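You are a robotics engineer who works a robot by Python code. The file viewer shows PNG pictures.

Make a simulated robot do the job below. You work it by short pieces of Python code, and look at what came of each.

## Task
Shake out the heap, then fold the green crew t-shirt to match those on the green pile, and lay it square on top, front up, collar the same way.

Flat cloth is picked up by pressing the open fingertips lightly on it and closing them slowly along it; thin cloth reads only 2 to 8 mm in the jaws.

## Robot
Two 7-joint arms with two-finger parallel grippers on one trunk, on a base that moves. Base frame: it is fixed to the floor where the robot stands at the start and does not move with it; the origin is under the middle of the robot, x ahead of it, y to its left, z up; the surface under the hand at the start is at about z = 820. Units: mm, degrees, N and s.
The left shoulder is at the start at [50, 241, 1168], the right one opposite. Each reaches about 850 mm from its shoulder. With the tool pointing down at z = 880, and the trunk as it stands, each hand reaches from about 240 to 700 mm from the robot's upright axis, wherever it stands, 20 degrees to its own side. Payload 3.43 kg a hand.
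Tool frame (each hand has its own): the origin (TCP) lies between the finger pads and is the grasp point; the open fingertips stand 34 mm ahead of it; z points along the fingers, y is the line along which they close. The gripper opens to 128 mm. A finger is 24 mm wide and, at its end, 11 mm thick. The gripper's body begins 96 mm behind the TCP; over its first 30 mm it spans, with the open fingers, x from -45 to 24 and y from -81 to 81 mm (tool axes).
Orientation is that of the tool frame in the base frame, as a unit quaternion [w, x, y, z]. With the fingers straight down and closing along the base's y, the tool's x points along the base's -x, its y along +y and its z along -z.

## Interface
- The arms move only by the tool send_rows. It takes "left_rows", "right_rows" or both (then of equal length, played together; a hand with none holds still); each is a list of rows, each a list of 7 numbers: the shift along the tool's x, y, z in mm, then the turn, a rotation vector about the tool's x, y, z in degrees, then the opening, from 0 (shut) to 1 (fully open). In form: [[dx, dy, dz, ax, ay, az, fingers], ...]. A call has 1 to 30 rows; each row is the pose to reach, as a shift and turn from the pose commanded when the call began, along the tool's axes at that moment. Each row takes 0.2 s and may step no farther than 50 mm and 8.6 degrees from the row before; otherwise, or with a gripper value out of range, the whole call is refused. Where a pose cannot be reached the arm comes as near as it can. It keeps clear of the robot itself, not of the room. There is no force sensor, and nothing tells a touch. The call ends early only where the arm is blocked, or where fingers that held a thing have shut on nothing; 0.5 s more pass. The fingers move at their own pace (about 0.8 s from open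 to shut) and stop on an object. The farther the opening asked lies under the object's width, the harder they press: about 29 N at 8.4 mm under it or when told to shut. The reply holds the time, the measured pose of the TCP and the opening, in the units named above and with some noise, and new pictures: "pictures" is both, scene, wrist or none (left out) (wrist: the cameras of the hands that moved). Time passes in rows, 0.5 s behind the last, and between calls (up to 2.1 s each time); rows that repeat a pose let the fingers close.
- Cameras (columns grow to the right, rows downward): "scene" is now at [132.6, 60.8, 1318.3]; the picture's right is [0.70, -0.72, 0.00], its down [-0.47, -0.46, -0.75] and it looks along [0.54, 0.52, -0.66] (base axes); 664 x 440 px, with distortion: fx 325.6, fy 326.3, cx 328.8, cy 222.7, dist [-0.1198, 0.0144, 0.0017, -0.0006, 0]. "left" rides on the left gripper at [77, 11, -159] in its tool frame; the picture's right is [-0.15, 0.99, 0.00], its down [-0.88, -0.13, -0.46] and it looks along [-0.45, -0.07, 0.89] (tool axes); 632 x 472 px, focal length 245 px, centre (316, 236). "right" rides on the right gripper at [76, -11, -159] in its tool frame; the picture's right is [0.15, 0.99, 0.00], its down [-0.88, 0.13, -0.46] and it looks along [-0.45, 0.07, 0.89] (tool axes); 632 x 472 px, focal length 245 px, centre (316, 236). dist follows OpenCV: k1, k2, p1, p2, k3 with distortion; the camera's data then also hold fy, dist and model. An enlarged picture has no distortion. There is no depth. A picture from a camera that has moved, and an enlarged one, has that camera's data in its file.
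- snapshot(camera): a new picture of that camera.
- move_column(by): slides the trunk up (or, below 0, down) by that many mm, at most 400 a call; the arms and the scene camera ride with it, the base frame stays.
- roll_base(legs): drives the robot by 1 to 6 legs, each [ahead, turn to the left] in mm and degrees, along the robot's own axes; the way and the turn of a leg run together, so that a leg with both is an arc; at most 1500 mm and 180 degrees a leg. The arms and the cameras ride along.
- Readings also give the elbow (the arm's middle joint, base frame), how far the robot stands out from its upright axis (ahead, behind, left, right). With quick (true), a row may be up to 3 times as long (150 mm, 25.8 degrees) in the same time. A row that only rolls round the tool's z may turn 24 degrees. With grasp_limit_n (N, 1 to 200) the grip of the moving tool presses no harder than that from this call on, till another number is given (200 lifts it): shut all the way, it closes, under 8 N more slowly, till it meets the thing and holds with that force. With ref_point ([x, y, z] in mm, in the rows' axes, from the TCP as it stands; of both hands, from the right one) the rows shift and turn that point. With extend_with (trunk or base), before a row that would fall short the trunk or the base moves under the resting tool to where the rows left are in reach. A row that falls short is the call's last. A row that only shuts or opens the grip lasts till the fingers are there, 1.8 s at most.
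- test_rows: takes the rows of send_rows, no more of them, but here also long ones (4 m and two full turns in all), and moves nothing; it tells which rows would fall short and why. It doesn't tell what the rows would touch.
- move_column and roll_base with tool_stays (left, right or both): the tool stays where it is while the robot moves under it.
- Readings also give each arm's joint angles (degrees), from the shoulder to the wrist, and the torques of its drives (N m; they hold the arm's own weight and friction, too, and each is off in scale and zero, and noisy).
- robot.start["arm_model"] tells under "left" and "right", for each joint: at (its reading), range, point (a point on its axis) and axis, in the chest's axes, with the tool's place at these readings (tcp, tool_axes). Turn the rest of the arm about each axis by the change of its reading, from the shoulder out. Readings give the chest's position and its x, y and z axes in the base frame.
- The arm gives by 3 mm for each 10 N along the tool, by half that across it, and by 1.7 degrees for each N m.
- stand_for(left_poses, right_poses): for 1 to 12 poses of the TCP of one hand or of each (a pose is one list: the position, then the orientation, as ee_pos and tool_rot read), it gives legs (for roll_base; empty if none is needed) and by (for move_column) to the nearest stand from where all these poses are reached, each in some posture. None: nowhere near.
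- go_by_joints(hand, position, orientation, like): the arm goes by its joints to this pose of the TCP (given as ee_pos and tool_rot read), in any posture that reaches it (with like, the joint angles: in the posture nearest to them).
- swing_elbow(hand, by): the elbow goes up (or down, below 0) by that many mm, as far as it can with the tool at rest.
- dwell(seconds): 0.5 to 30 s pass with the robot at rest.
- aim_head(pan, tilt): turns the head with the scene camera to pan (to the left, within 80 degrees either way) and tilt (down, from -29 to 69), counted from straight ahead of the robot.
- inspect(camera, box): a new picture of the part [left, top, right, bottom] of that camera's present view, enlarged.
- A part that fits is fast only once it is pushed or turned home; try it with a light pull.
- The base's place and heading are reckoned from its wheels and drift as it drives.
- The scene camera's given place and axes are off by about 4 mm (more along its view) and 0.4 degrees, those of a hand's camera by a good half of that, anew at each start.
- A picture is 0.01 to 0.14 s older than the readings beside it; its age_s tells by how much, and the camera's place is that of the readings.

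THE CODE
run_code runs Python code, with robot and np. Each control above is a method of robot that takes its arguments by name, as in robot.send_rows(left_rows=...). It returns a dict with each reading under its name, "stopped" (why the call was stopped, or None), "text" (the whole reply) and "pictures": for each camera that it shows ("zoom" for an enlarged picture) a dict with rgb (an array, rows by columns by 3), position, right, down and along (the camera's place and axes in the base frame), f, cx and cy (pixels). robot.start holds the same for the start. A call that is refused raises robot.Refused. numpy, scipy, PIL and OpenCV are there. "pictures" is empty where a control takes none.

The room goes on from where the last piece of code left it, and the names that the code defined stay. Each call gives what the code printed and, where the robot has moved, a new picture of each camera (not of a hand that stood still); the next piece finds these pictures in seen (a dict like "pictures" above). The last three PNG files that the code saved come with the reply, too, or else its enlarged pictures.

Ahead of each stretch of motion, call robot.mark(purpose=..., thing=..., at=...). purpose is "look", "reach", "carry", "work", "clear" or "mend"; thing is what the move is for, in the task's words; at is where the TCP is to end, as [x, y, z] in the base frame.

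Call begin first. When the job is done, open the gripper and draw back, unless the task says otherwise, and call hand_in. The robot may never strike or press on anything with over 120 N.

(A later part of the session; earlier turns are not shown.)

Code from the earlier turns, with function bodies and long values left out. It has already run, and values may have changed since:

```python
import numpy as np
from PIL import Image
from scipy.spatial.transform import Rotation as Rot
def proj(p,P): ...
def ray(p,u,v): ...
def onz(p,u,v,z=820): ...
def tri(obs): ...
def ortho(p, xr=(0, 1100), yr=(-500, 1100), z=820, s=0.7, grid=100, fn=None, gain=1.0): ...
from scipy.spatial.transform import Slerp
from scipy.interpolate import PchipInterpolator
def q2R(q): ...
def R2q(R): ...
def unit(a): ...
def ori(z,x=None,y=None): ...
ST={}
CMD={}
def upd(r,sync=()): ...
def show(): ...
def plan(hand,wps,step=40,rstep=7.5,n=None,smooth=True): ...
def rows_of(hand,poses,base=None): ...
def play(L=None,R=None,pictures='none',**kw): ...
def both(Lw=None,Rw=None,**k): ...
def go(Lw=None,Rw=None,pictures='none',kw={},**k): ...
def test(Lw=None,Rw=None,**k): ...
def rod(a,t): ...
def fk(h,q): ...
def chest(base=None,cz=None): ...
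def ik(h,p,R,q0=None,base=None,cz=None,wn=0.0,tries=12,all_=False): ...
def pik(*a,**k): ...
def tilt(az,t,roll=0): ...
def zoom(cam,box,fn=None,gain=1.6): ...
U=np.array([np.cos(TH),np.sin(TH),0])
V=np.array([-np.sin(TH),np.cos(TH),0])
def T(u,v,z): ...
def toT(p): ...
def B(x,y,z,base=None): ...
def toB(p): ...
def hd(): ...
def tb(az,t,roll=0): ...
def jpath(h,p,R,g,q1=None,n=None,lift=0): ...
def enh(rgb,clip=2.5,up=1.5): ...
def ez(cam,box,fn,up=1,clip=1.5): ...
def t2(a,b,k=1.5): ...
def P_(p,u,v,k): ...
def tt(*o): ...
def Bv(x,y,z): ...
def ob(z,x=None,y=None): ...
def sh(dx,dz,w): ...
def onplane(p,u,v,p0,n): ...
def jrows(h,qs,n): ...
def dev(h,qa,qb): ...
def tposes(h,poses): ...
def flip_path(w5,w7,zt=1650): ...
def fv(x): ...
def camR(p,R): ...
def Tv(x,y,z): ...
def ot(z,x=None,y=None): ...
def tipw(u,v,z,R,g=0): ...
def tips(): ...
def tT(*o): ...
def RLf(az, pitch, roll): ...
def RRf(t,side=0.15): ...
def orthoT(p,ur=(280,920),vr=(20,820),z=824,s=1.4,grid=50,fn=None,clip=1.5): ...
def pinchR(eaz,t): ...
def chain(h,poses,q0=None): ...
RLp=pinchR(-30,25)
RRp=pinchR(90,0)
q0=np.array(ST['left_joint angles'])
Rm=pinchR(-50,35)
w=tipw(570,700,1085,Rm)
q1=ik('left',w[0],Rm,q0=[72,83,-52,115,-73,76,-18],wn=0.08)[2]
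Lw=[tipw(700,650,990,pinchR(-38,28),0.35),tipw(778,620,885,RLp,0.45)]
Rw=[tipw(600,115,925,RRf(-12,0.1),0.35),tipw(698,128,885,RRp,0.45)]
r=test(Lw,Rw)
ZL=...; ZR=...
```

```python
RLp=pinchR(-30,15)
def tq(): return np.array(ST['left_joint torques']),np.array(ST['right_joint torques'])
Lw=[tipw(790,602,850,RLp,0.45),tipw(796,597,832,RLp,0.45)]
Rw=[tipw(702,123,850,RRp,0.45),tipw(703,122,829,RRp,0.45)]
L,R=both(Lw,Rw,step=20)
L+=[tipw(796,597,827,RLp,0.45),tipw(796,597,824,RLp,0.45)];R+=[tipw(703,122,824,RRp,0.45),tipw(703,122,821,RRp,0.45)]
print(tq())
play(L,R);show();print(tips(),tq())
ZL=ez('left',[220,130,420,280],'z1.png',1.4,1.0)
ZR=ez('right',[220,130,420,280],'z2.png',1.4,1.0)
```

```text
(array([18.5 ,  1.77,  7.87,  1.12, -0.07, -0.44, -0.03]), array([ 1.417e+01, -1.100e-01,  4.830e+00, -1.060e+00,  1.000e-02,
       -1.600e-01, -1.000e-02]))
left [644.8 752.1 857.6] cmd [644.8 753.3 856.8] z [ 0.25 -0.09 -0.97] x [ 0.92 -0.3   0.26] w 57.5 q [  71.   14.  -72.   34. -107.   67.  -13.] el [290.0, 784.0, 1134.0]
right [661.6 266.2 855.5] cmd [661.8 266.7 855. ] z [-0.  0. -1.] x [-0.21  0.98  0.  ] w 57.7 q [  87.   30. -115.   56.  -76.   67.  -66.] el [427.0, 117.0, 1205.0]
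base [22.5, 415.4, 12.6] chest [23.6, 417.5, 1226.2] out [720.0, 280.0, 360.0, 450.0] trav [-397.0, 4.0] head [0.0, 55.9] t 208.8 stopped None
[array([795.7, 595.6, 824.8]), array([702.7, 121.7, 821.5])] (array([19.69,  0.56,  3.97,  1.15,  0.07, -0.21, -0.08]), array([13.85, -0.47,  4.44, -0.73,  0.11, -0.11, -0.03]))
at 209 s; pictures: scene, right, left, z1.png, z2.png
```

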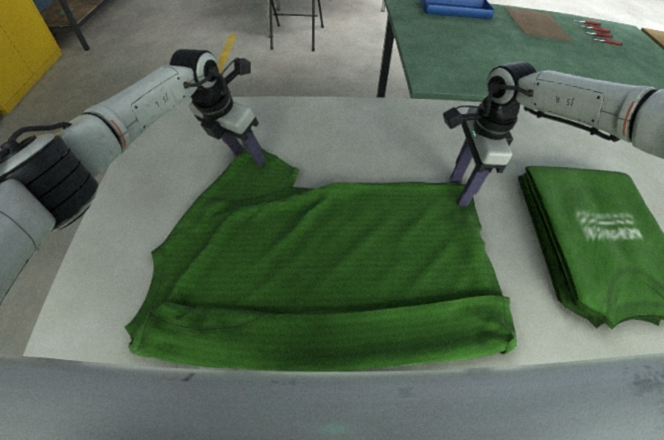

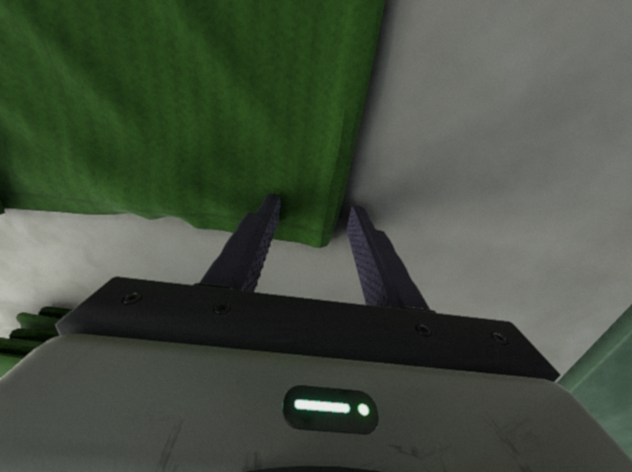

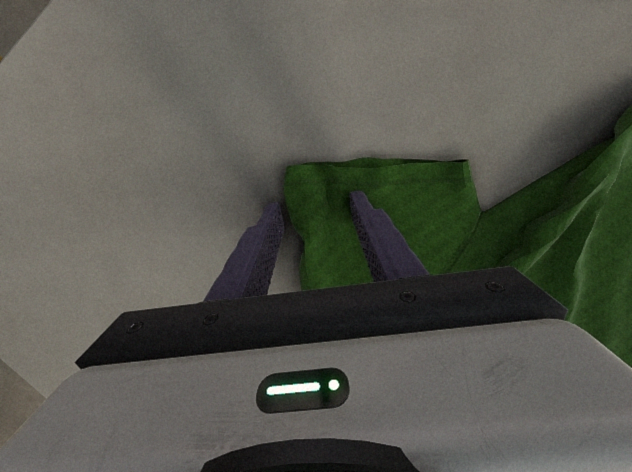

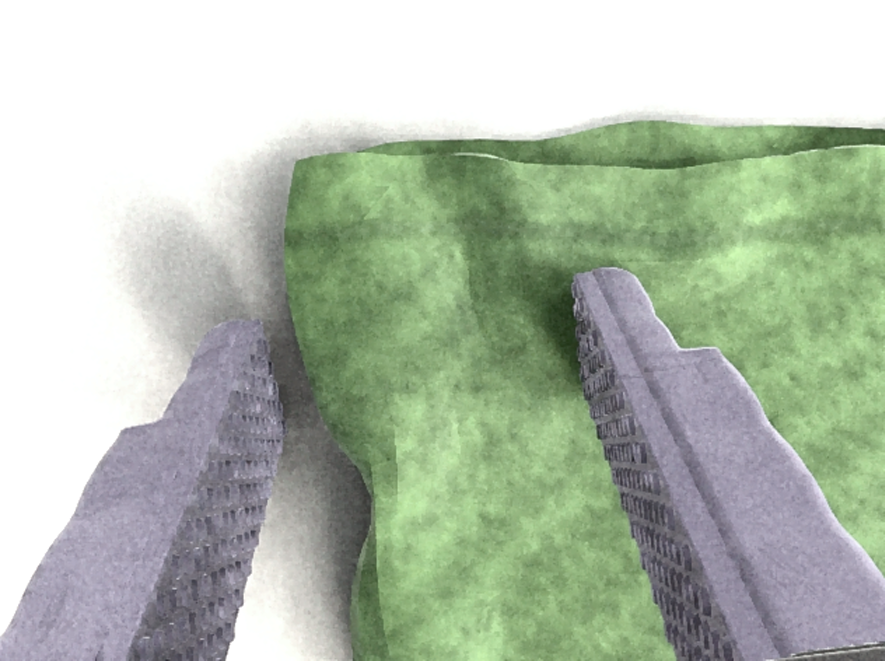

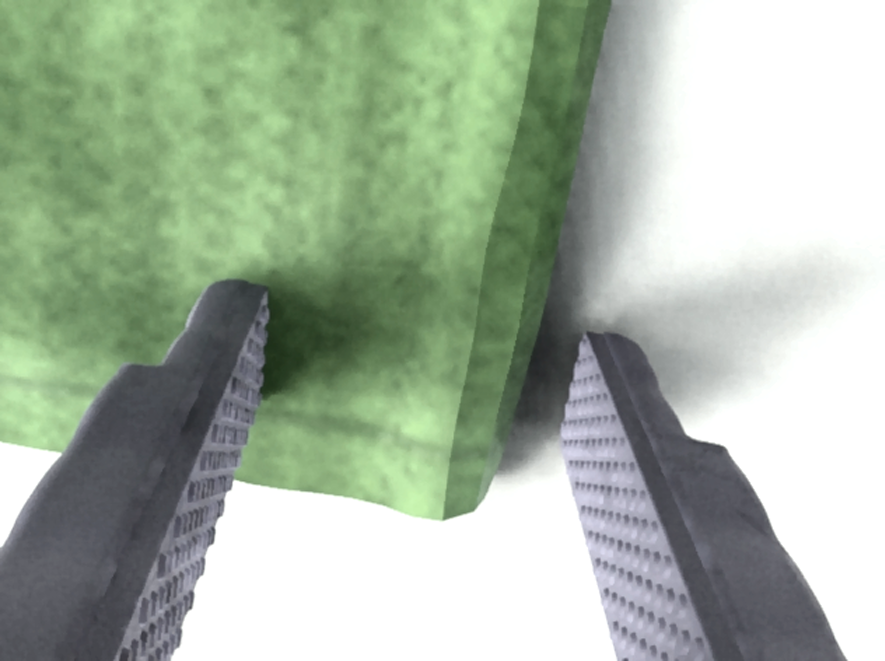

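```python
play([tipw(796,597,822,RLp,0.45)],[tipw(703,122,819,RRp,0.45)]);print(tips(),tq())
```

```text
[array([795.7, 595.7, 824.6]), array([702.7, 121.7, 821. ])] (array([18.49,  0.14,  3.75,  0.21,  0.21, -0.11, -0.16]), array([ 1.264e+01, -5.300e-01,  3.940e+00, -9.900e-01,  2.300e-01,
       -1.000e-02, -1.000e-01]))
at 209 s; pictures: scene
```

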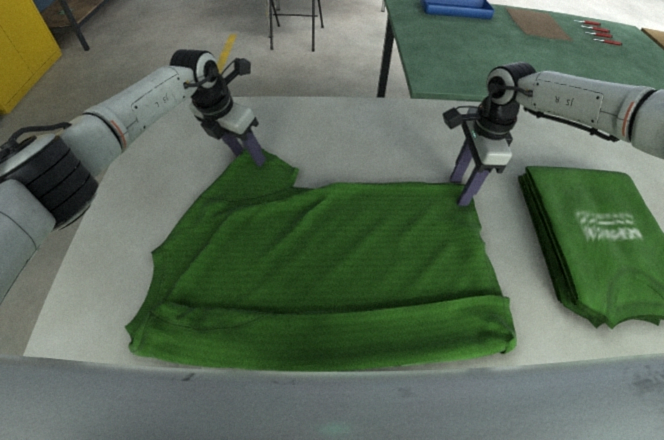

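```python
N=8;L=[];R=[]
for i in range(1,N+1):
    f=i/N;g=0.45*(1-f)
    L.append(tipw(796-0.5*14*f,597-0.87*14*f,822.5,RLp,g));R.append(tipw(703-20*f,122,819.5,RRp,g))
L+=[L[-1]];R+=[R[-1]]
play(L,R);show();print(tips(),tq())
ZL=ez('left',[220,130,420,280],'z1.png',1.4,1.0)
ZR=ez('right',[220,130,420,280],'z2.png',1.4,1.0)
```

```text
left [640.5 740.2 857.6] cmd [640.5 739.9 855.3] z [ 0.25 -0.09 -0.97] x [ 0.92 -0.3   0.26] w 3.2 q [  71.   15.  -73.   38. -108.   68.  -10.] el [287.0, 789.0, 1131.0]
right [642.4 262.7 855.3] cmd [642.3 262.5 853.5] z [ 0.01  0.   -1.  ] x [-0.21  0.98 -0.  ] w 3.4 q [  89.   34. -117.   64.  -78.   65.  -61.] el [422.0, 98.1, 1212.0]
base [22.6, 415.4, 12.6] chest [23.2, 417.5, 1226.2] out [720.0, 280.0, 370.0, 470.0] trav [-397.0, 4.0] head [0.0, 55.9] t 211.2 stopped None
[array([789.1, 584.9, 824.8]), array([683.4, 122.2, 821.3])] (array([18.34,  0.49,  3.96,  1.  ,  0.2 , -0.03, -0.11]), array([11.81,  0.21,  3.62, -0.02,  0.22,  0.17, -0.04]))
at 211 s; pictures: scene, right, left, z1.png, z2.png
```

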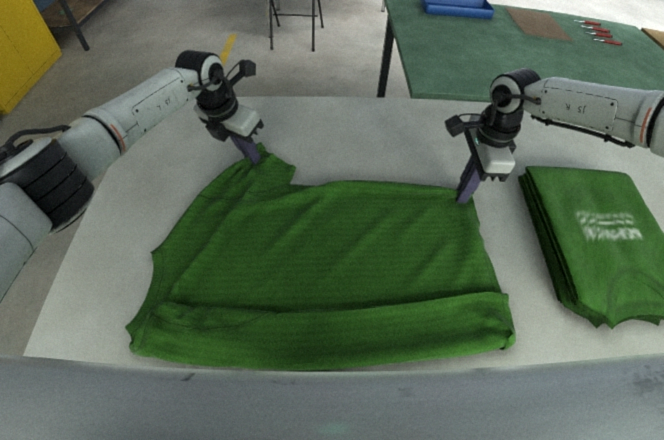

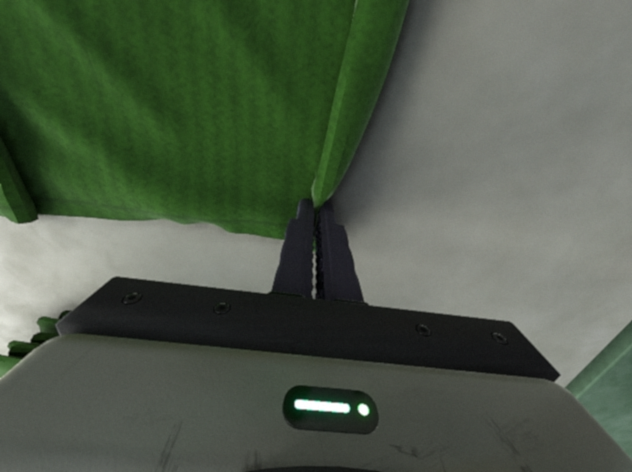

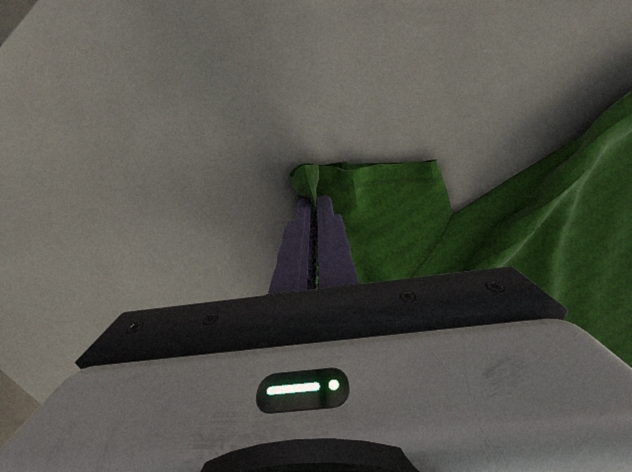

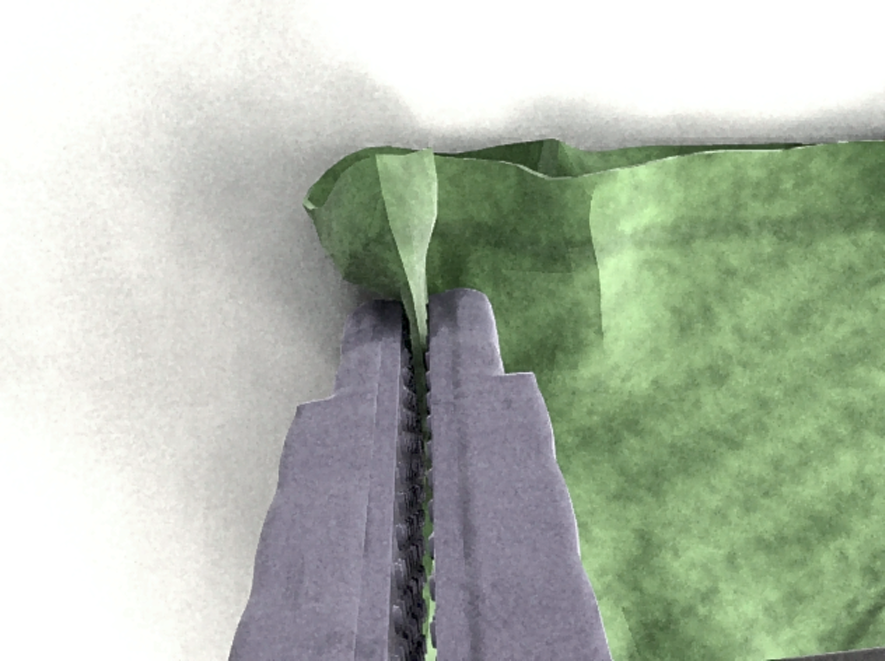

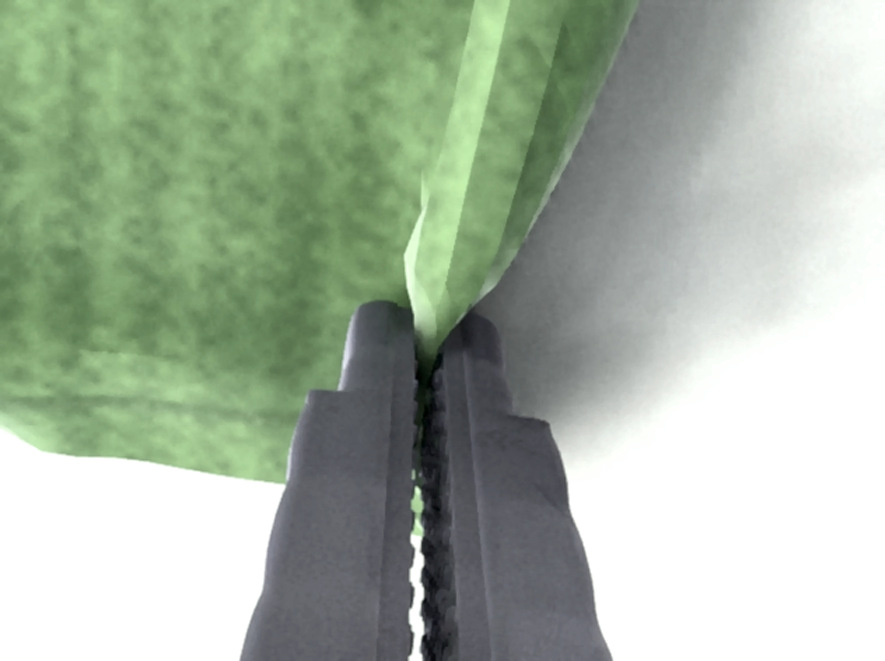

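```python
def pinchR2(eaz,t,side):
    # as pinchR, then tips swung by 'side' deg to the left of e
    return pinchR(eaz,t)*Rot.from_euler('x',side,degrees=True)
print(toT(pinchR2(-150,0,35).apply([0,0,1])),toT(pinchR2(-150,0,-35).apply([0,0,1])))
sg=1 if toT(pinchR2(-150,0,35).apply([0,0,1]))[0]>0 else -1
Lw=[tipw(786,587,860,pinchR2(-36,15,-8*sg)),tipw(757,588,918,pinchR2(-50,15,-14*sg)),tipw(692,587,981,pinchR2(-70,15,-8*sg)),tipw(602,584,1004,pinchR2(-92,14,5*sg)),tipw(510,580,980,pinchR2(-114,12,18*sg)),tipw(443,576,918,pinchR2(-132,8,28*sg)),tipw(415,574,864,pinchR2(-145,5,35*sg))]
Rw=[tipw(683,121,836,RRf(-3,0.03)),tipw(675,119,860,RRf(-5,0.05)),tipw(652,117,885,RRf(0,0.08)),tipw(618,116,894,RRf(8,0.1)),tipw(584,116,886,RRf(18,0.1)),tipw(560,117,864,RRf(28,0.1)),tipw(552,118,846,RRf(35,0.1))]
def sync(Lw,Rw,n):
    """both hands pass their k-th waypoints together"""
    out=[]
    P0=np.array([CMD['left'][0]]+[w[0] for w in Lw]);P1=np.array([CMD['right'][0]]+[w[0] for w in Rw])
    R0=[CMD['left'][1]]+[w[1] for w in Lw];R1=[CMD['right'][1]]+[w[1] for w in Rw]
    seg=[max(np.linalg.norm(P0[i+1]-P0[i]),np.linalg.norm(P1[i+1]-P1[i]),4*np.degrees((R0[i].inv()*R0[i+1]).magnitude()),4*np.degrees((R1[i].inv()*R1[i+1]).magnitude()),1e-3) for i in range(len(Lw))]
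    c=np.concatenate([[0],np.cumsum(seg)]);t=np.linspace(0,c[-1],n+1)[1:];t[-1]=c[-1]
    for h,w,P,Rs in(('left',Lw,P0,R0),('right',Rw,P1,R1)):
        G=np.interp(t,c,[CMD[h][2]]+[x[2] for x in w]);pp=PchipInterpolator(c,P)(t);rr=Slerp(c,Rot.concatenate(Rs))(t)
        out.append([(pp[i],rr[i],float(G[i])) for i in range(n)])
    return out
def tboth(L,R):
    a={h+'_rows':rows_of(h,s if len(s)<=30 else [s[int(round(i))] for i in np.linspace(0,len(s)-1,30)]) for h,s in(('left',L),('right',R)) if s}
    t=robot.test_rows(**a)['text'];print(t);return 'would fall short' not in t
L,R=sync(Lw,Rw,26);chain('left',Lw);chain('right',Rw);ok=tboth(L,R)
```

```text
[ 0.28678822 -0.49673176 -0.81915204] [-0.28678822  0.49673176 -0.81915204]
   [782. 596. 893.] 0.0 22 [ 78.  12. -83.  24. -84.  72. -29.] [ 458.  695. 1167.]
   [758. 600. 950.] 0.0 13 [ 84.  10. -83.  15. -77.  86. -49.] [ 464.  682. 1196.]
   [ 693.  597. 1014.] 0.0 32 [ 94.  31. -95.  60. -70.  83. -43.] [ 431.  791. 1243.]
   [ 599.  592. 1037.] 0.0 37 [ 97.  48. -92.  99. -79.  78. -42.] [ 373.  867. 1252.]
   [ 503.  590. 1012.] 0.0 15 [ 84.  65. -82. 129. -93.  72. -49.] [ 301.  920. 1214.]
   [434. 590. 948.] 0.0 1 [  44.   77.  -61.  143. -112.   59.  -66.] [ 220.  945. 1172.]
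   [406. 591. 892.] 0.0 3 [   8.   81.  -44.  141. -120.   41.  -87.] [ 176.  949. 1166.]
   [685. 120. 870.] 0.0 37 [ 79.  35. -95.  60. -89.  78. -65.] [ 426.    4. 1176.]
   [678. 117. 894.] 0.0 34 [ 83.  36. -96.  61. -85.  81. -65.] [ 425.   -2. 1190.]
   [652. 114. 919.] 0.0 36 [ 84.  47. -94.  78. -88.  79. -58.] [ 391.  -47. 1201.]
   [613. 113. 928.] 0.0 41 [ 79.  59. -88.  98. -97.  74. -50.] [ 342.  -90. 1195.]
   [574. 113. 918.] 0.0 28 [  66.   69.  -79.  116. -112.   68.  -41.] [ 287. -118. 1178.]
   [544. 114. 894.] 0.0 17 [  42.   75.  -64.  127. -133.   59.  -32.] [ 239. -131. 1159.]
   [533. 115. 874.] 0.0 14 [   8.   72.  -37.  130. -150.   56.  -31.] [ 199. -127. 1121.]
every row is in reach
at 211 s; pictures: scene
```

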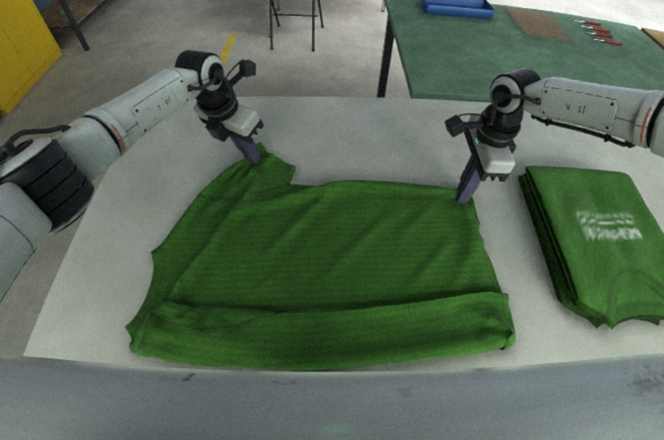

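```python
Lw[-2]=tipw(443,576,918,pinchR2(-130,8,22));Lw[-1]=tipw(415,574,864,pinchR2(-142,6,28))
L,R=sync(Lw,Rw,24)
if tboth(L,R):
    robot.mark(purpose='work',thing='t-shirt: fold the far side and sleeve in',at=Lw[-1][0].tolist())
    play(L,R);show();print(tips())
    Za=zoom('scene',[100,160,340,372]);Zb=zoom('scene',[320,160,560,372])
    orthoT([seen['scene'],Za,Zb],ur=(300,760),fn='o1.png',z=832)
```

```text
every row is in reach
left [275.7 660.3 894.7] cmd [275.2 660.9 893.9] z [ 0.3  -0.38 -0.88] x [-0.64 -0.76  0.11] w 3.2 q [  41.   78.  -72.  142. -120.   50.  -76.] el [10.0, 969.0, 1167.0]
right [496.3 223.6 874.1] cmd [496.7 223.7 873.7] z [ 0.54  0.22 -0.81] x [-0.26  0.96  0.08] w 3.4 q [  84.   77. -121.  130. -155.   47.   -8.] el [277.0, -77.0, 1206.0]
base [22.6, 415.4, 12.6] chest [23.9, 417.5, 1226.3] out [450.0, 280.0, 600.0, 600.0] trav [-397.0, 4.0] head [0.0, 55.9] t 217.1 stopped None
[array([415.4, 573.2, 864.9]), array([551.5, 118. , 846.4])]
at 218 s; pictures: scene, right, left, o1.png
```

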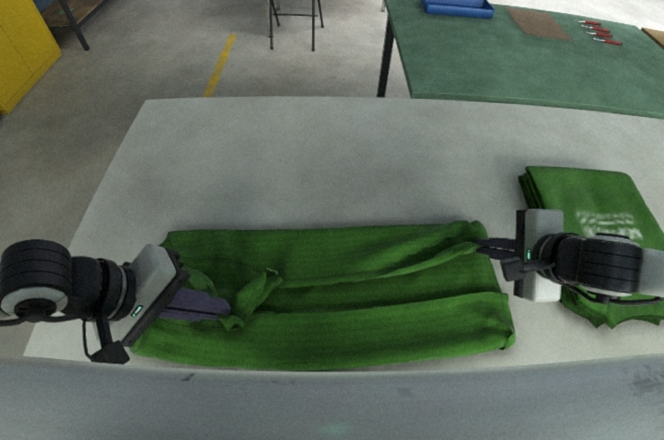

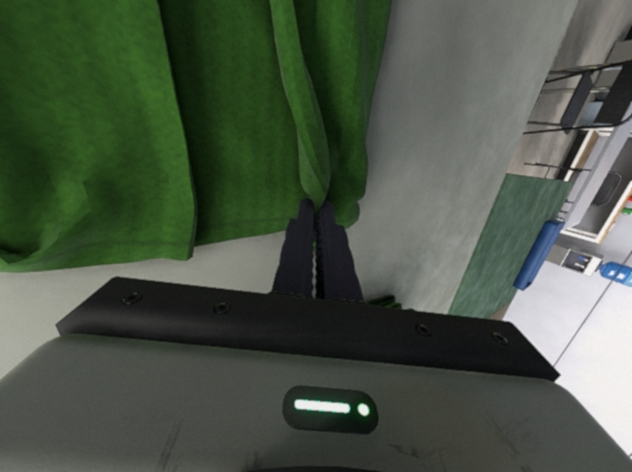

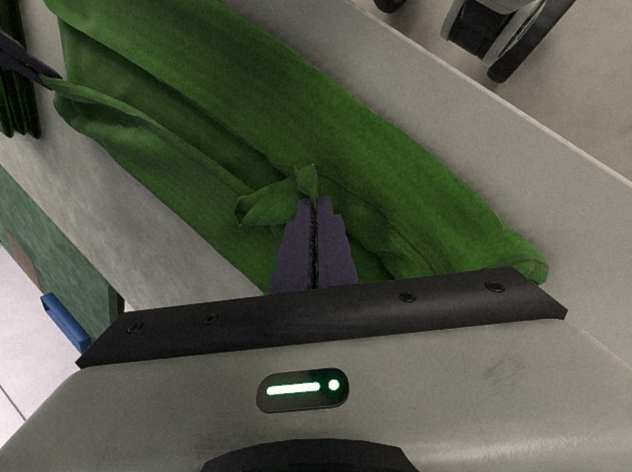

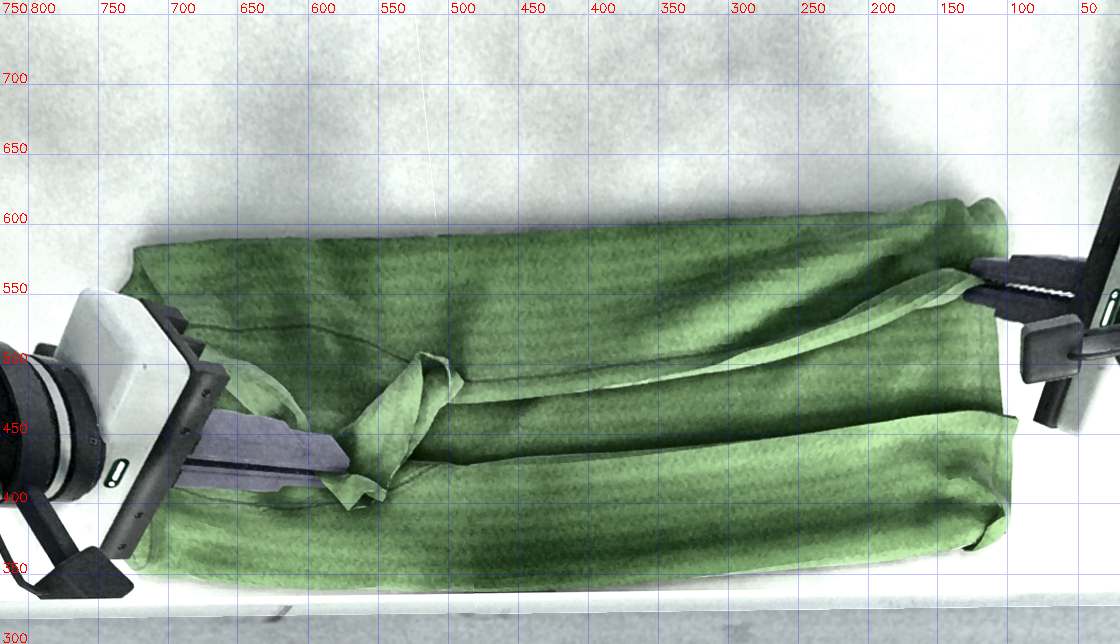

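```python
Lw=[tipw(462,577,925,pinchR2(-126,8,20)),tipw(545,582,976,pinchR2(-108,12,10)),tipw(640,586,984,pinchR2(-90,14,0)),tipw(660,587,968,pinchR2(-86,14,-5))]
Rw=[tipw(566,117,866,RRf(24,0.1)),tipw(595,116,880,RRf(14,0.1)),tipw(635,116,882,RRf(4,0.08)),tipw(652,116,872,RRf(0,0.06))]
Lw2=[tipw(612,585,986,pinchR2(-95,14,5)),tipw(535,581,968,pinchR2(-114,12,18)),tipw(470,577,915,pinchR2(-130,8,24)),tipw(441,574,858,pinchR2(-142,6,32))]
Rw2=[tipw(626,116,884,RRf(8,0.1)),tipw(596,116,878,RRf(18,0.1)),tipw(573,117,860,RRf(28,0.1)),tipw(564,118,842,RRf(38,0.1))]
L,R=sync(Lw+Lw2,Rw+Rw2,28)
if tboth(L,R):
    robot.mark(purpose='mend',thing='t-shirt: far fold to the width of the pile',at=Lw2[-1][0].tolist())
    play(L,R);show();print(tips())
    Za=zoom('scene',[100,160,340,372]);Zb=zoom('scene',[320,160,560,372])
    orthoT([seen['scene'],Za,Zb],ur=(300,760),fn='o1.png',z=832)
```

```text
every row is in reach
left [298.3 666.6 887.7] cmd [299.  667.6 886.7] z [ 0.35 -0.41 -0.84] x [-0.64 -0.76  0.11] w 3.1 q [  39.   77.  -71.  137. -119.   44.  -81.] el [10.0, 968.0, 1164.0]
right [506.7 225.8 868.5] cmd [507.1 225.9 868.7] z [ 0.58  0.23 -0.78] x [-0.27  0.96  0.08] w 3.2 q [  80.   76. -118.  129. -162.   46.   -4.] el [281.0, -75.0, 1200.0]
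base [22.5, 415.4, 12.6] chest [23.9, 417.5, 1226.6] out [460.0, 280.0, 600.0, 600.0] trav [-397.0, 4.0] head [0.0, 55.9] t 223.8 stopped None
[array([440. , 573.1, 859.1]), array([563.6, 118. , 841.8])]
at 224 s; pictures: scene, right, left, o1.png
```

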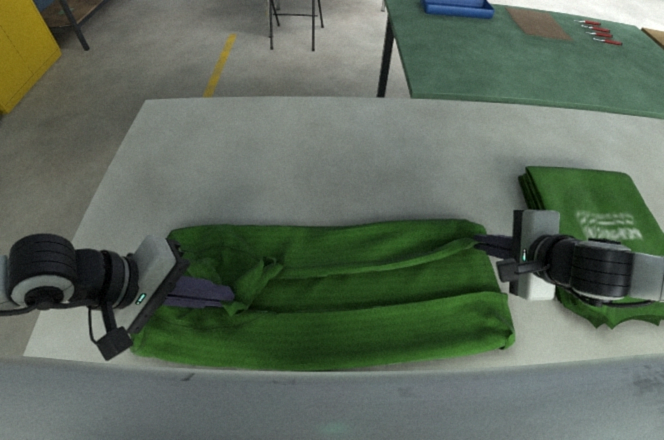

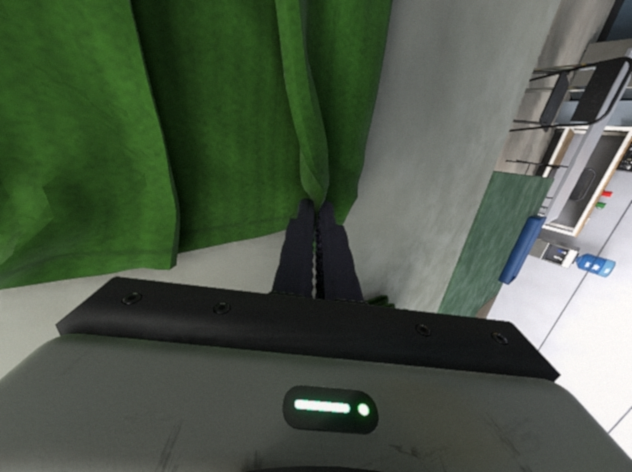

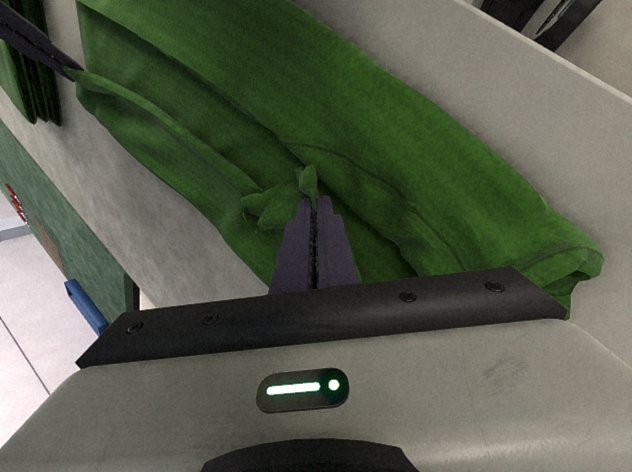

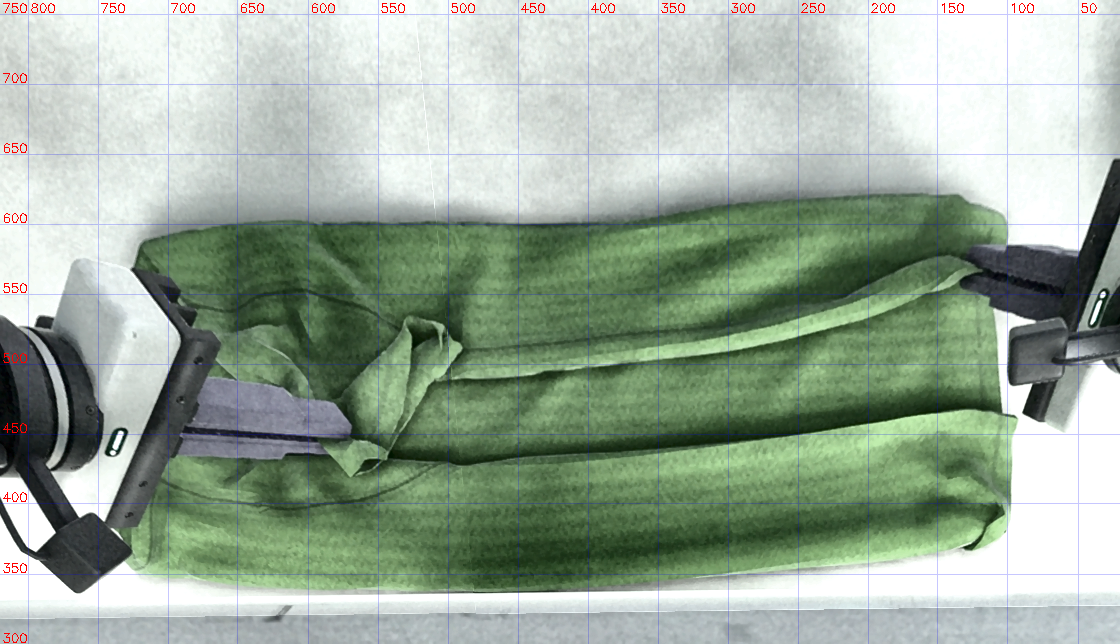

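```python
Z1=ez('scene',[180,225,320,330],'z1.png',1.5,1.0)
Z2=ez('left',[205,130,385,270],'z2.png',1.5,1.0)
```

```text
at 224 s; pictures: z1.png, z2.png
```

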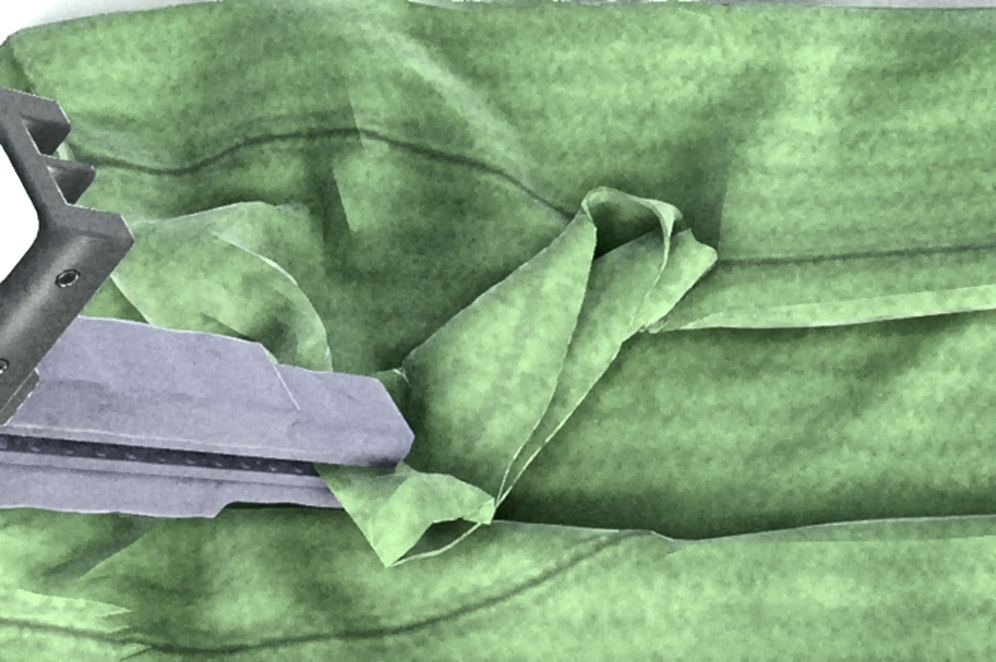

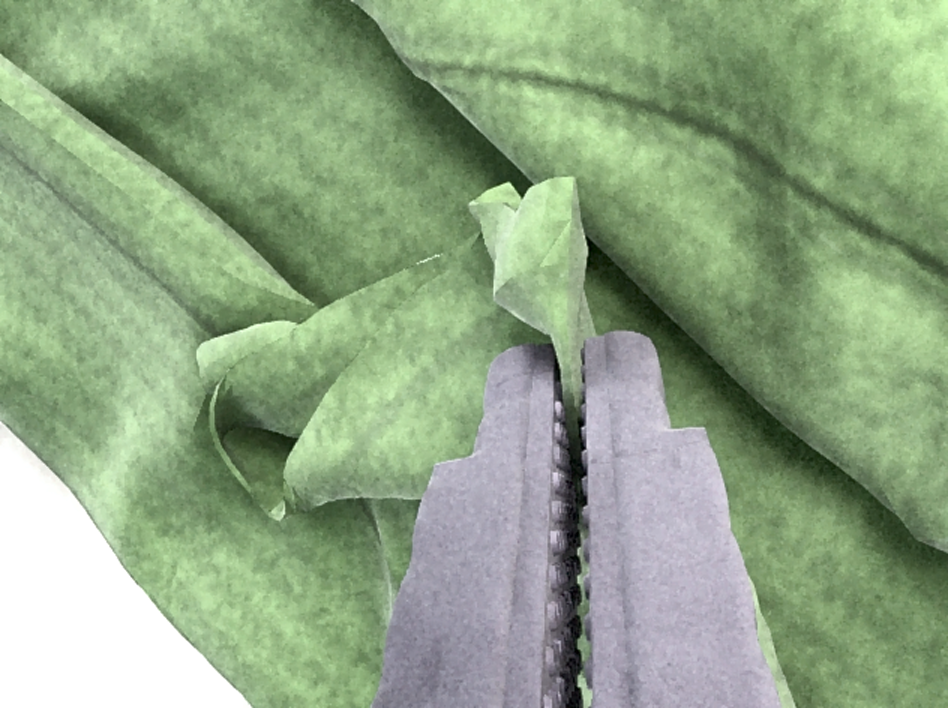

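```python
robot.mark(purpose='clear',thing='far side of the t-shirt',at=T(420,680,990).tolist())
pl,Rl_,_=CMD['left'];pr,Rr_,_=CMD['right']
play(L=[(pl,Rl_,0.12),(pl,Rl_,0.12)],R=[(pr,Rr_,0.12),(pr,Rr_,0.12)])
zl=Rl_.apply([0,0,1]);zr=Rr_.apply([0,0,1])
Lw=[(pl-zl*18-U*8,None,0.12),(pl-zl*45-U*14,None,0.14),(pl-zl*100+V*45+U*10,pinchR2(-120,20,15),0.3)]
Rw=[(pr-zr*18-U*5,None,0.12),(pr-zr*45-U*10,None,0.14),(pr-zr*100-V*20+U*20,RRf(20,0.15),0.3)]
L,R=sync(Lw,Rw,9)
if tboth(L,R): play(L,R);show()
Za=zoom('scene',[100,160,340,372]);Zb=zoom('scene',[320,160,560,372])
orthoT([seen['scene'],Za,Zb],ur=(300,760),fn='o1.png',z=832)
```

```text
Traceback (most recent call last):
  File "code92", line 8, in <module>
    L,R=sync(Lw,Rw,9)
        ~~~~^^^^^^^^^
  File "code88", line 14, in sync
    seg=[max(np.linalg.norm(P0[i+1]-P0[i]),np.linalg.norm(P1[i+1]-P1[i]),4*np.degrees((R0[i].inv()*R0[i+1]).magnitude()),4*np.degrees((R1[i].inv()*R1[i+1]).magnitude()),1e-3) for i in range(len(Lw))]
                                                                                       ~~~~~~~~~~~^~~~~~~~
IndexError: Index out of bounds (axis 0)
at 225 s; pictures: scene, right, left
```

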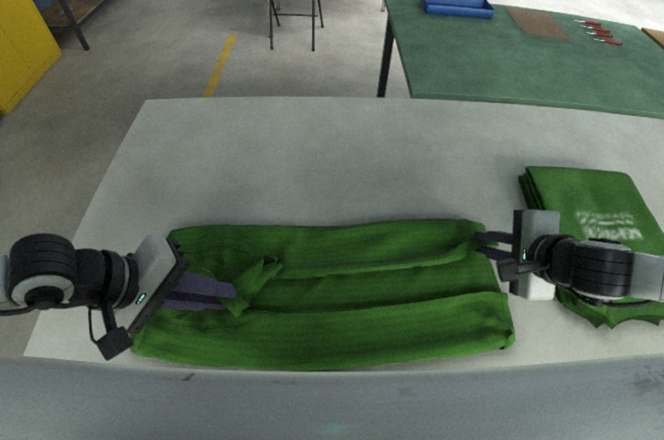

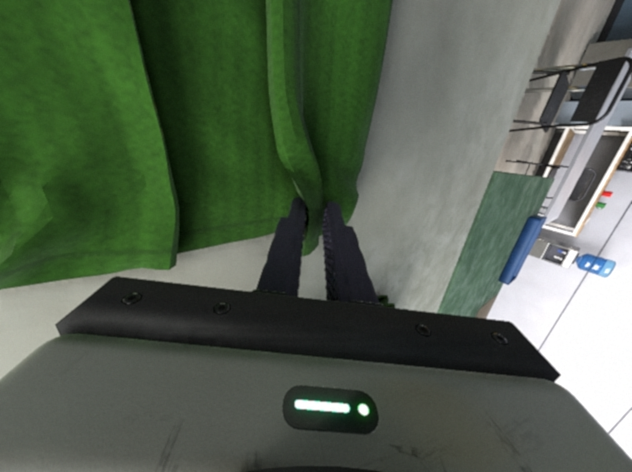

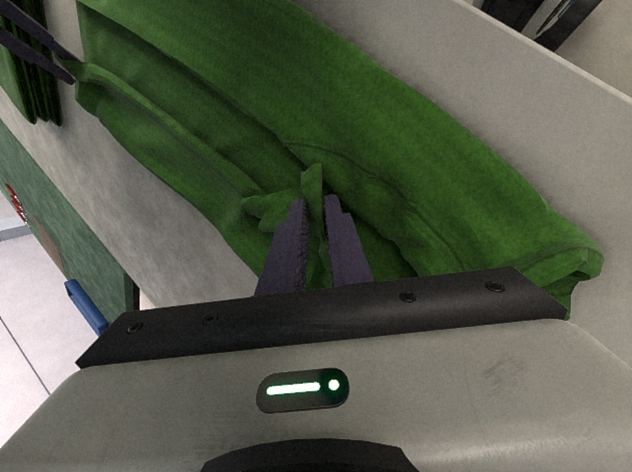

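```python
Lw=[(pl-zl*10-U*12,Rl_,0.12),(pl-zl*28-U*32,Rl_,0.14),(pl-zl*100+V*45-U*5,pinchR2(-120,20,15),0.3)]
Rw=[(pr-zr*10-U*10,Rr_,0.12),(pr-zr*28-U*26,Rr_,0.14),(pr-zr*100-V*20+U*10,RRf(20,0.15),0.3)]
L,R=sync(Lw,Rw,10)
if tboth(L,R): play(L,R);show()
Za=zoom('scene',[100,160,340,372]);Zb=zoom('scene',[320,160,560,372])
orthoT([seen['scene'],Za,Zb],ur=(300,760),fn='o1.png',z=832)
```

```text
left hand would fall short: row 3, 4, 5 (row 3: joint 4 at its end (1 is at the shoulder); short by 7.0 mm and 0.0 degrees; another posture of the arm reaches the last pose; with extend_with the robot looks for a place from which the rows are in reach)
at 225 s; pictures: scene, o1.png
```

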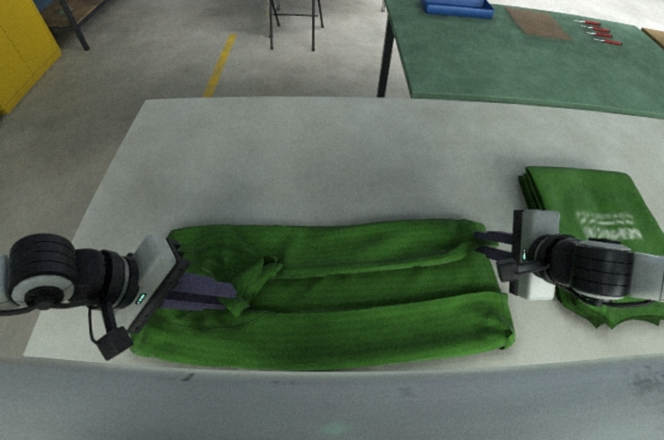

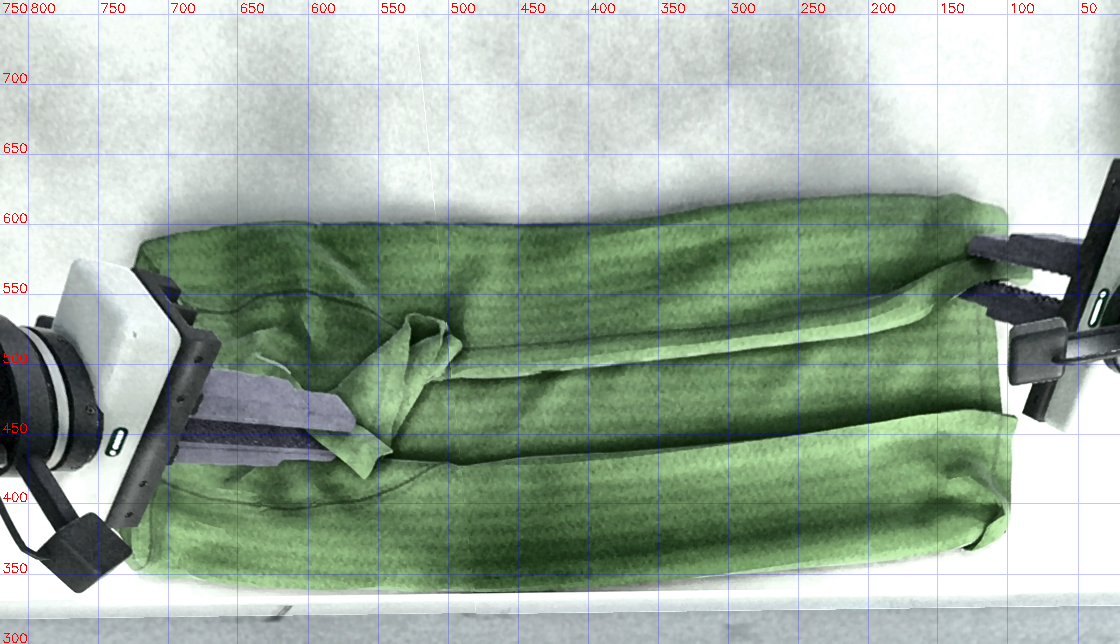

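```python
Lw=[tipw(425,580,870,pinchR2(-138,8,22),0.12),tipw(402,590,890,pinchR2(-132,12,10),0.14),tipw(420,665,955,pinchR2(-115,25,0),0.3)]
L,R=sync(Lw,Rw,10)
if tboth(L,R): play(L,R);show()
Za=zoom('scene',[100,160,340,372]);Zb=zoom('scene',[320,160,560,372])
orthoT([seen['scene'],Za,Zb],ur=(300,760),fn='o1.png',z=832)
```

```text
every row is in reach
left [274.8 751.1 987.2] cmd [274.5 752.3 985.8] z [-0.1  -0.42 -0.9 ] x [-0.2  -0.88  0.43] w 38.1 q [ 55.  78. -57. 121. -72.  86. -75.] el [22.0, 972.1, 1190.0]
right [463.1 185.8 947.4] cmd [463.2 185.9 947.1] z [ 0.3   0.22 -0.93] x [-0.25  0.96  0.14] w 38.4 q [  93.   90. -106.  133. -109.   60.  -42.] el [217.0, -103.0, 1222.0]
base [22.5, 415.4, 12.6] chest [23.8, 417.5, 1226.5] out [420.0, 280.0, 610.0, 610.0] trav [-397.0, 4.0] head [0.0, 55.9] t 227.4 stopped None
at 227 s; pictures: scene, right, left, o1.png
```

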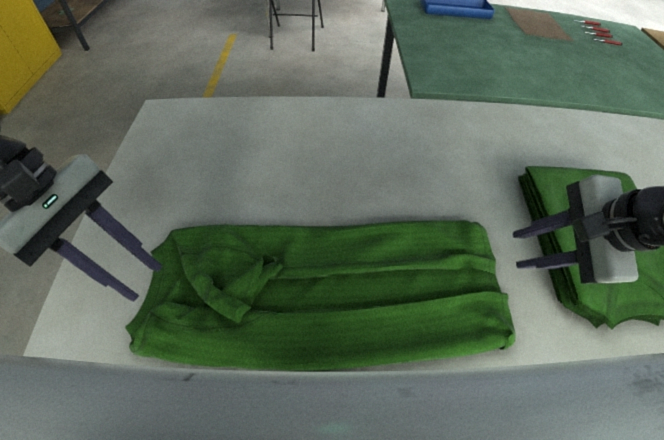

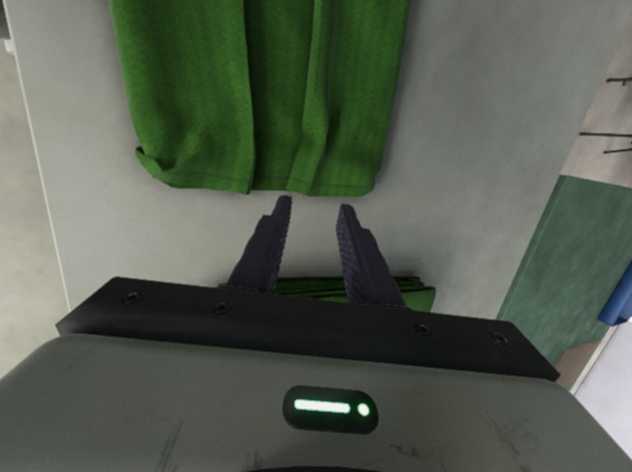

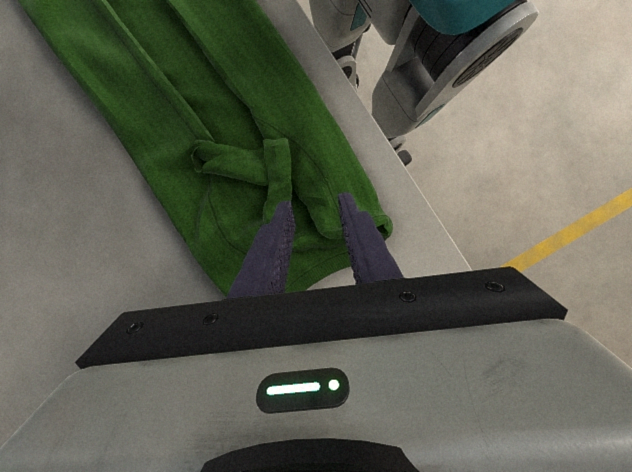

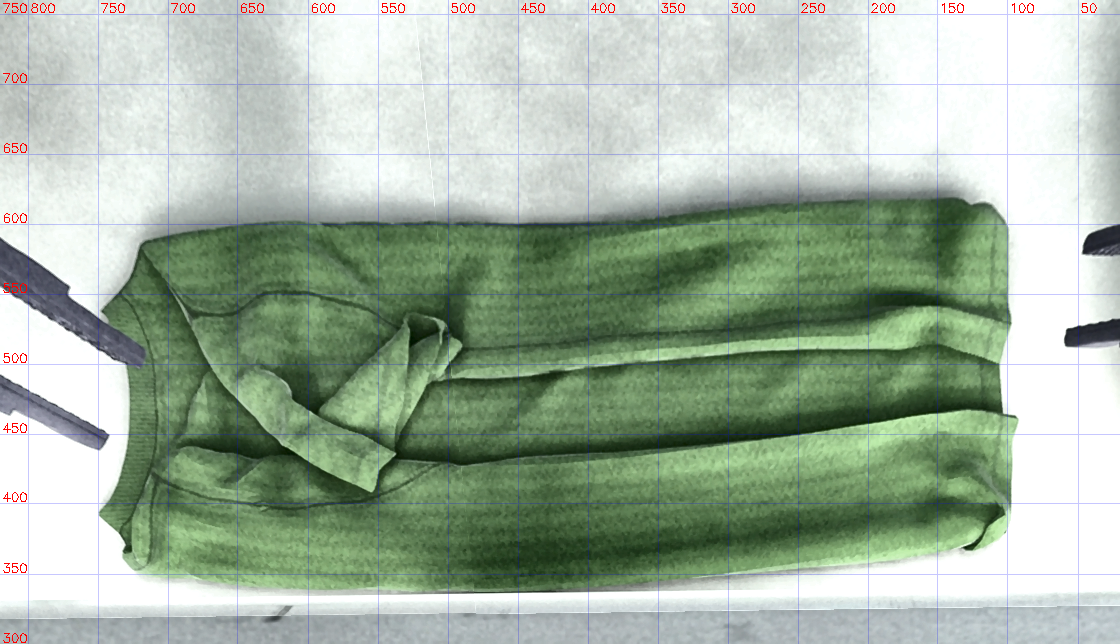

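```python
def leanR(side,pitch,xs):
    """robot axes. jaws close along x; lean 'side' deg toward +y; then pitch tips forward; tool x toward xs*y"""
    s=np.radians(side);R=ori((0,np.sin(s),-np.cos(s)),x=(0,xs,0))
    return Rot.from_euler('z',hd(),degrees=True)*Rot.from_euler('y',-pitch,degrees=True)*R
def tipb(x,y,z,R,g=0): return (B(x,y,z)-R.apply([0,0,34]),R,g)
for sl,sr in((-25,10),(-32,5)):
    Lw=[tipb(470,-315,1000,leanR(sl,0,-1)),tipb(470,-315,905,leanR(sl,0,-1)),tipb(380,-315,1000,leanR(sl,0,-1)),tipb(320,-320,930,leanR(sl,10,-1))]
    Rw=[tipb(470,-505,1000,leanR(sr,0,1)),tipb(470,-505,905,leanR(sr,0,1)),tipb(380,-505,1000,leanR(sr,0,1)),tipb(320,-510,930,leanR(sr,10,1))]
    Lw[1]=tipb(470,-315,822,leanR(sl,0,-1));Rw[1]=tipb(470,-505,822,leanR(sr,0,1));Lw[3]=tipb(300,-320,822,leanR(sl,0,-1));Rw[3]=tipb(300,-510,822,leanR(sr,0,1))
    chain('left',Lw);chain('right',Rw)
    L,R=sync(Lw,Rw,30);tboth(L,R)
```

```text
[ 582.  105. 1031.] 22.8 0 [ 91. -23. -90.  47. -80.  61. -22.] [ 437.  509. 1232.]
   [582. 105. 853.] 33.2 0 [  67.  -23.  -90.   42. -101.   50.  -28.] [ 414.  509. 1116.]
   [ 492.  104. 1031.] 6.0 0 [ 93. -23. -90.  62. -85.  64.  -6.] [ 437.  509. 1240.]
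   [412.  98. 853.] 6.6 0 [  57.  -23.  -90.   67. -124.   64.    0.] [ 391.  509. 1074.]
   [ 584. -105. 1033.] 0.0 20 [ 98.  71. -94.  70. -79.  95. -90.] [ 285. -123. 1242.]
   [ 584. -105.  855.] 0.0 40 [ 65.  67. -80.  64. -82.  75. -96.] [ 297. -113. 1171.]
   [ 494. -106. 1033.] 0.0 18 [ 72.  89. -64.  92. -80.  97. -86.] [ 196. -146. 1227.]
   [ 414. -112.  855.] 0.0 45 [ 17.  99. -53.  99. -73.  54. -95.] [ 170. -146. 1263.]
left hand would fall short: row 11, 12, 13, 14, 15, 16, 17, 18, 19, 20, 21, 22, 23, 24, 25, 26, 27, 28, 29, 30 (row 11: the arm would meet the robot's body; short by 15.0 mm and 1.0 degrees; no clear posture reaches the last pose from here; it does with the tool turned by [-29.0, -7.0, 0.0] degrees about the base axes; with extend_with the robot looks for a place from which the rows are in reach)
   [ 582.  109. 1029.] 6.5 0 [ 90. -23. -90.  44. -76.  59. -27.] [ 437.  509. 1226.]
   [582. 109. 851.] 19.2 0 [ 66. -23. -90.  39. -94.  46. -34.] [ 412.  509. 1112.]
   [ 492.  108. 1029.] 0.0 4 [ 90. -19. -90.  67. -87.  58.  -5.] [ 446.  530. 1228.]
   [412. 102. 851.] 0.0 4 [  59.  -19.  -95.   71. -121.   55.    3.] [ 404.  526. 1079.]
   [ 583. -102. 1034.] 0.0 21 [ 99.  72. -95.  75. -83.  94. -86.] [ 284. -123. 1244.]
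   [ 583. -102.  856.] 0.0 41 [ 66.  67. -82.  69. -88.  74. -90.] [ 295. -114. 1174.]
   [ 493. -103. 1034.] 0.0 18 [ 74.  88. -66.  96. -85.  97. -82.] [ 197. -146. 1227.]
   [ 414. -109.  856.] 0.0 40 [ 19. 100. -53. 104. -83.  54. -86.] [ 168. -146. 1264.]
left hand would fall short: row 12, 13, 14, 15, 16, 17, 18, 19, 20, 21, 22, 23, 24, 25, 26, 27, 28, 29, 30 (row 12: the arm would meet the robot's body; short by 18.0 mm and 1.0 degrees; no clear posture reaches the last pose from here; it does with the tool turned by [-8.0, -11.0, 6.0] degrees about the base axes; with extend_with the robot looks for a place from which the rows are in reach)
at 227 s; pictures: scene
```

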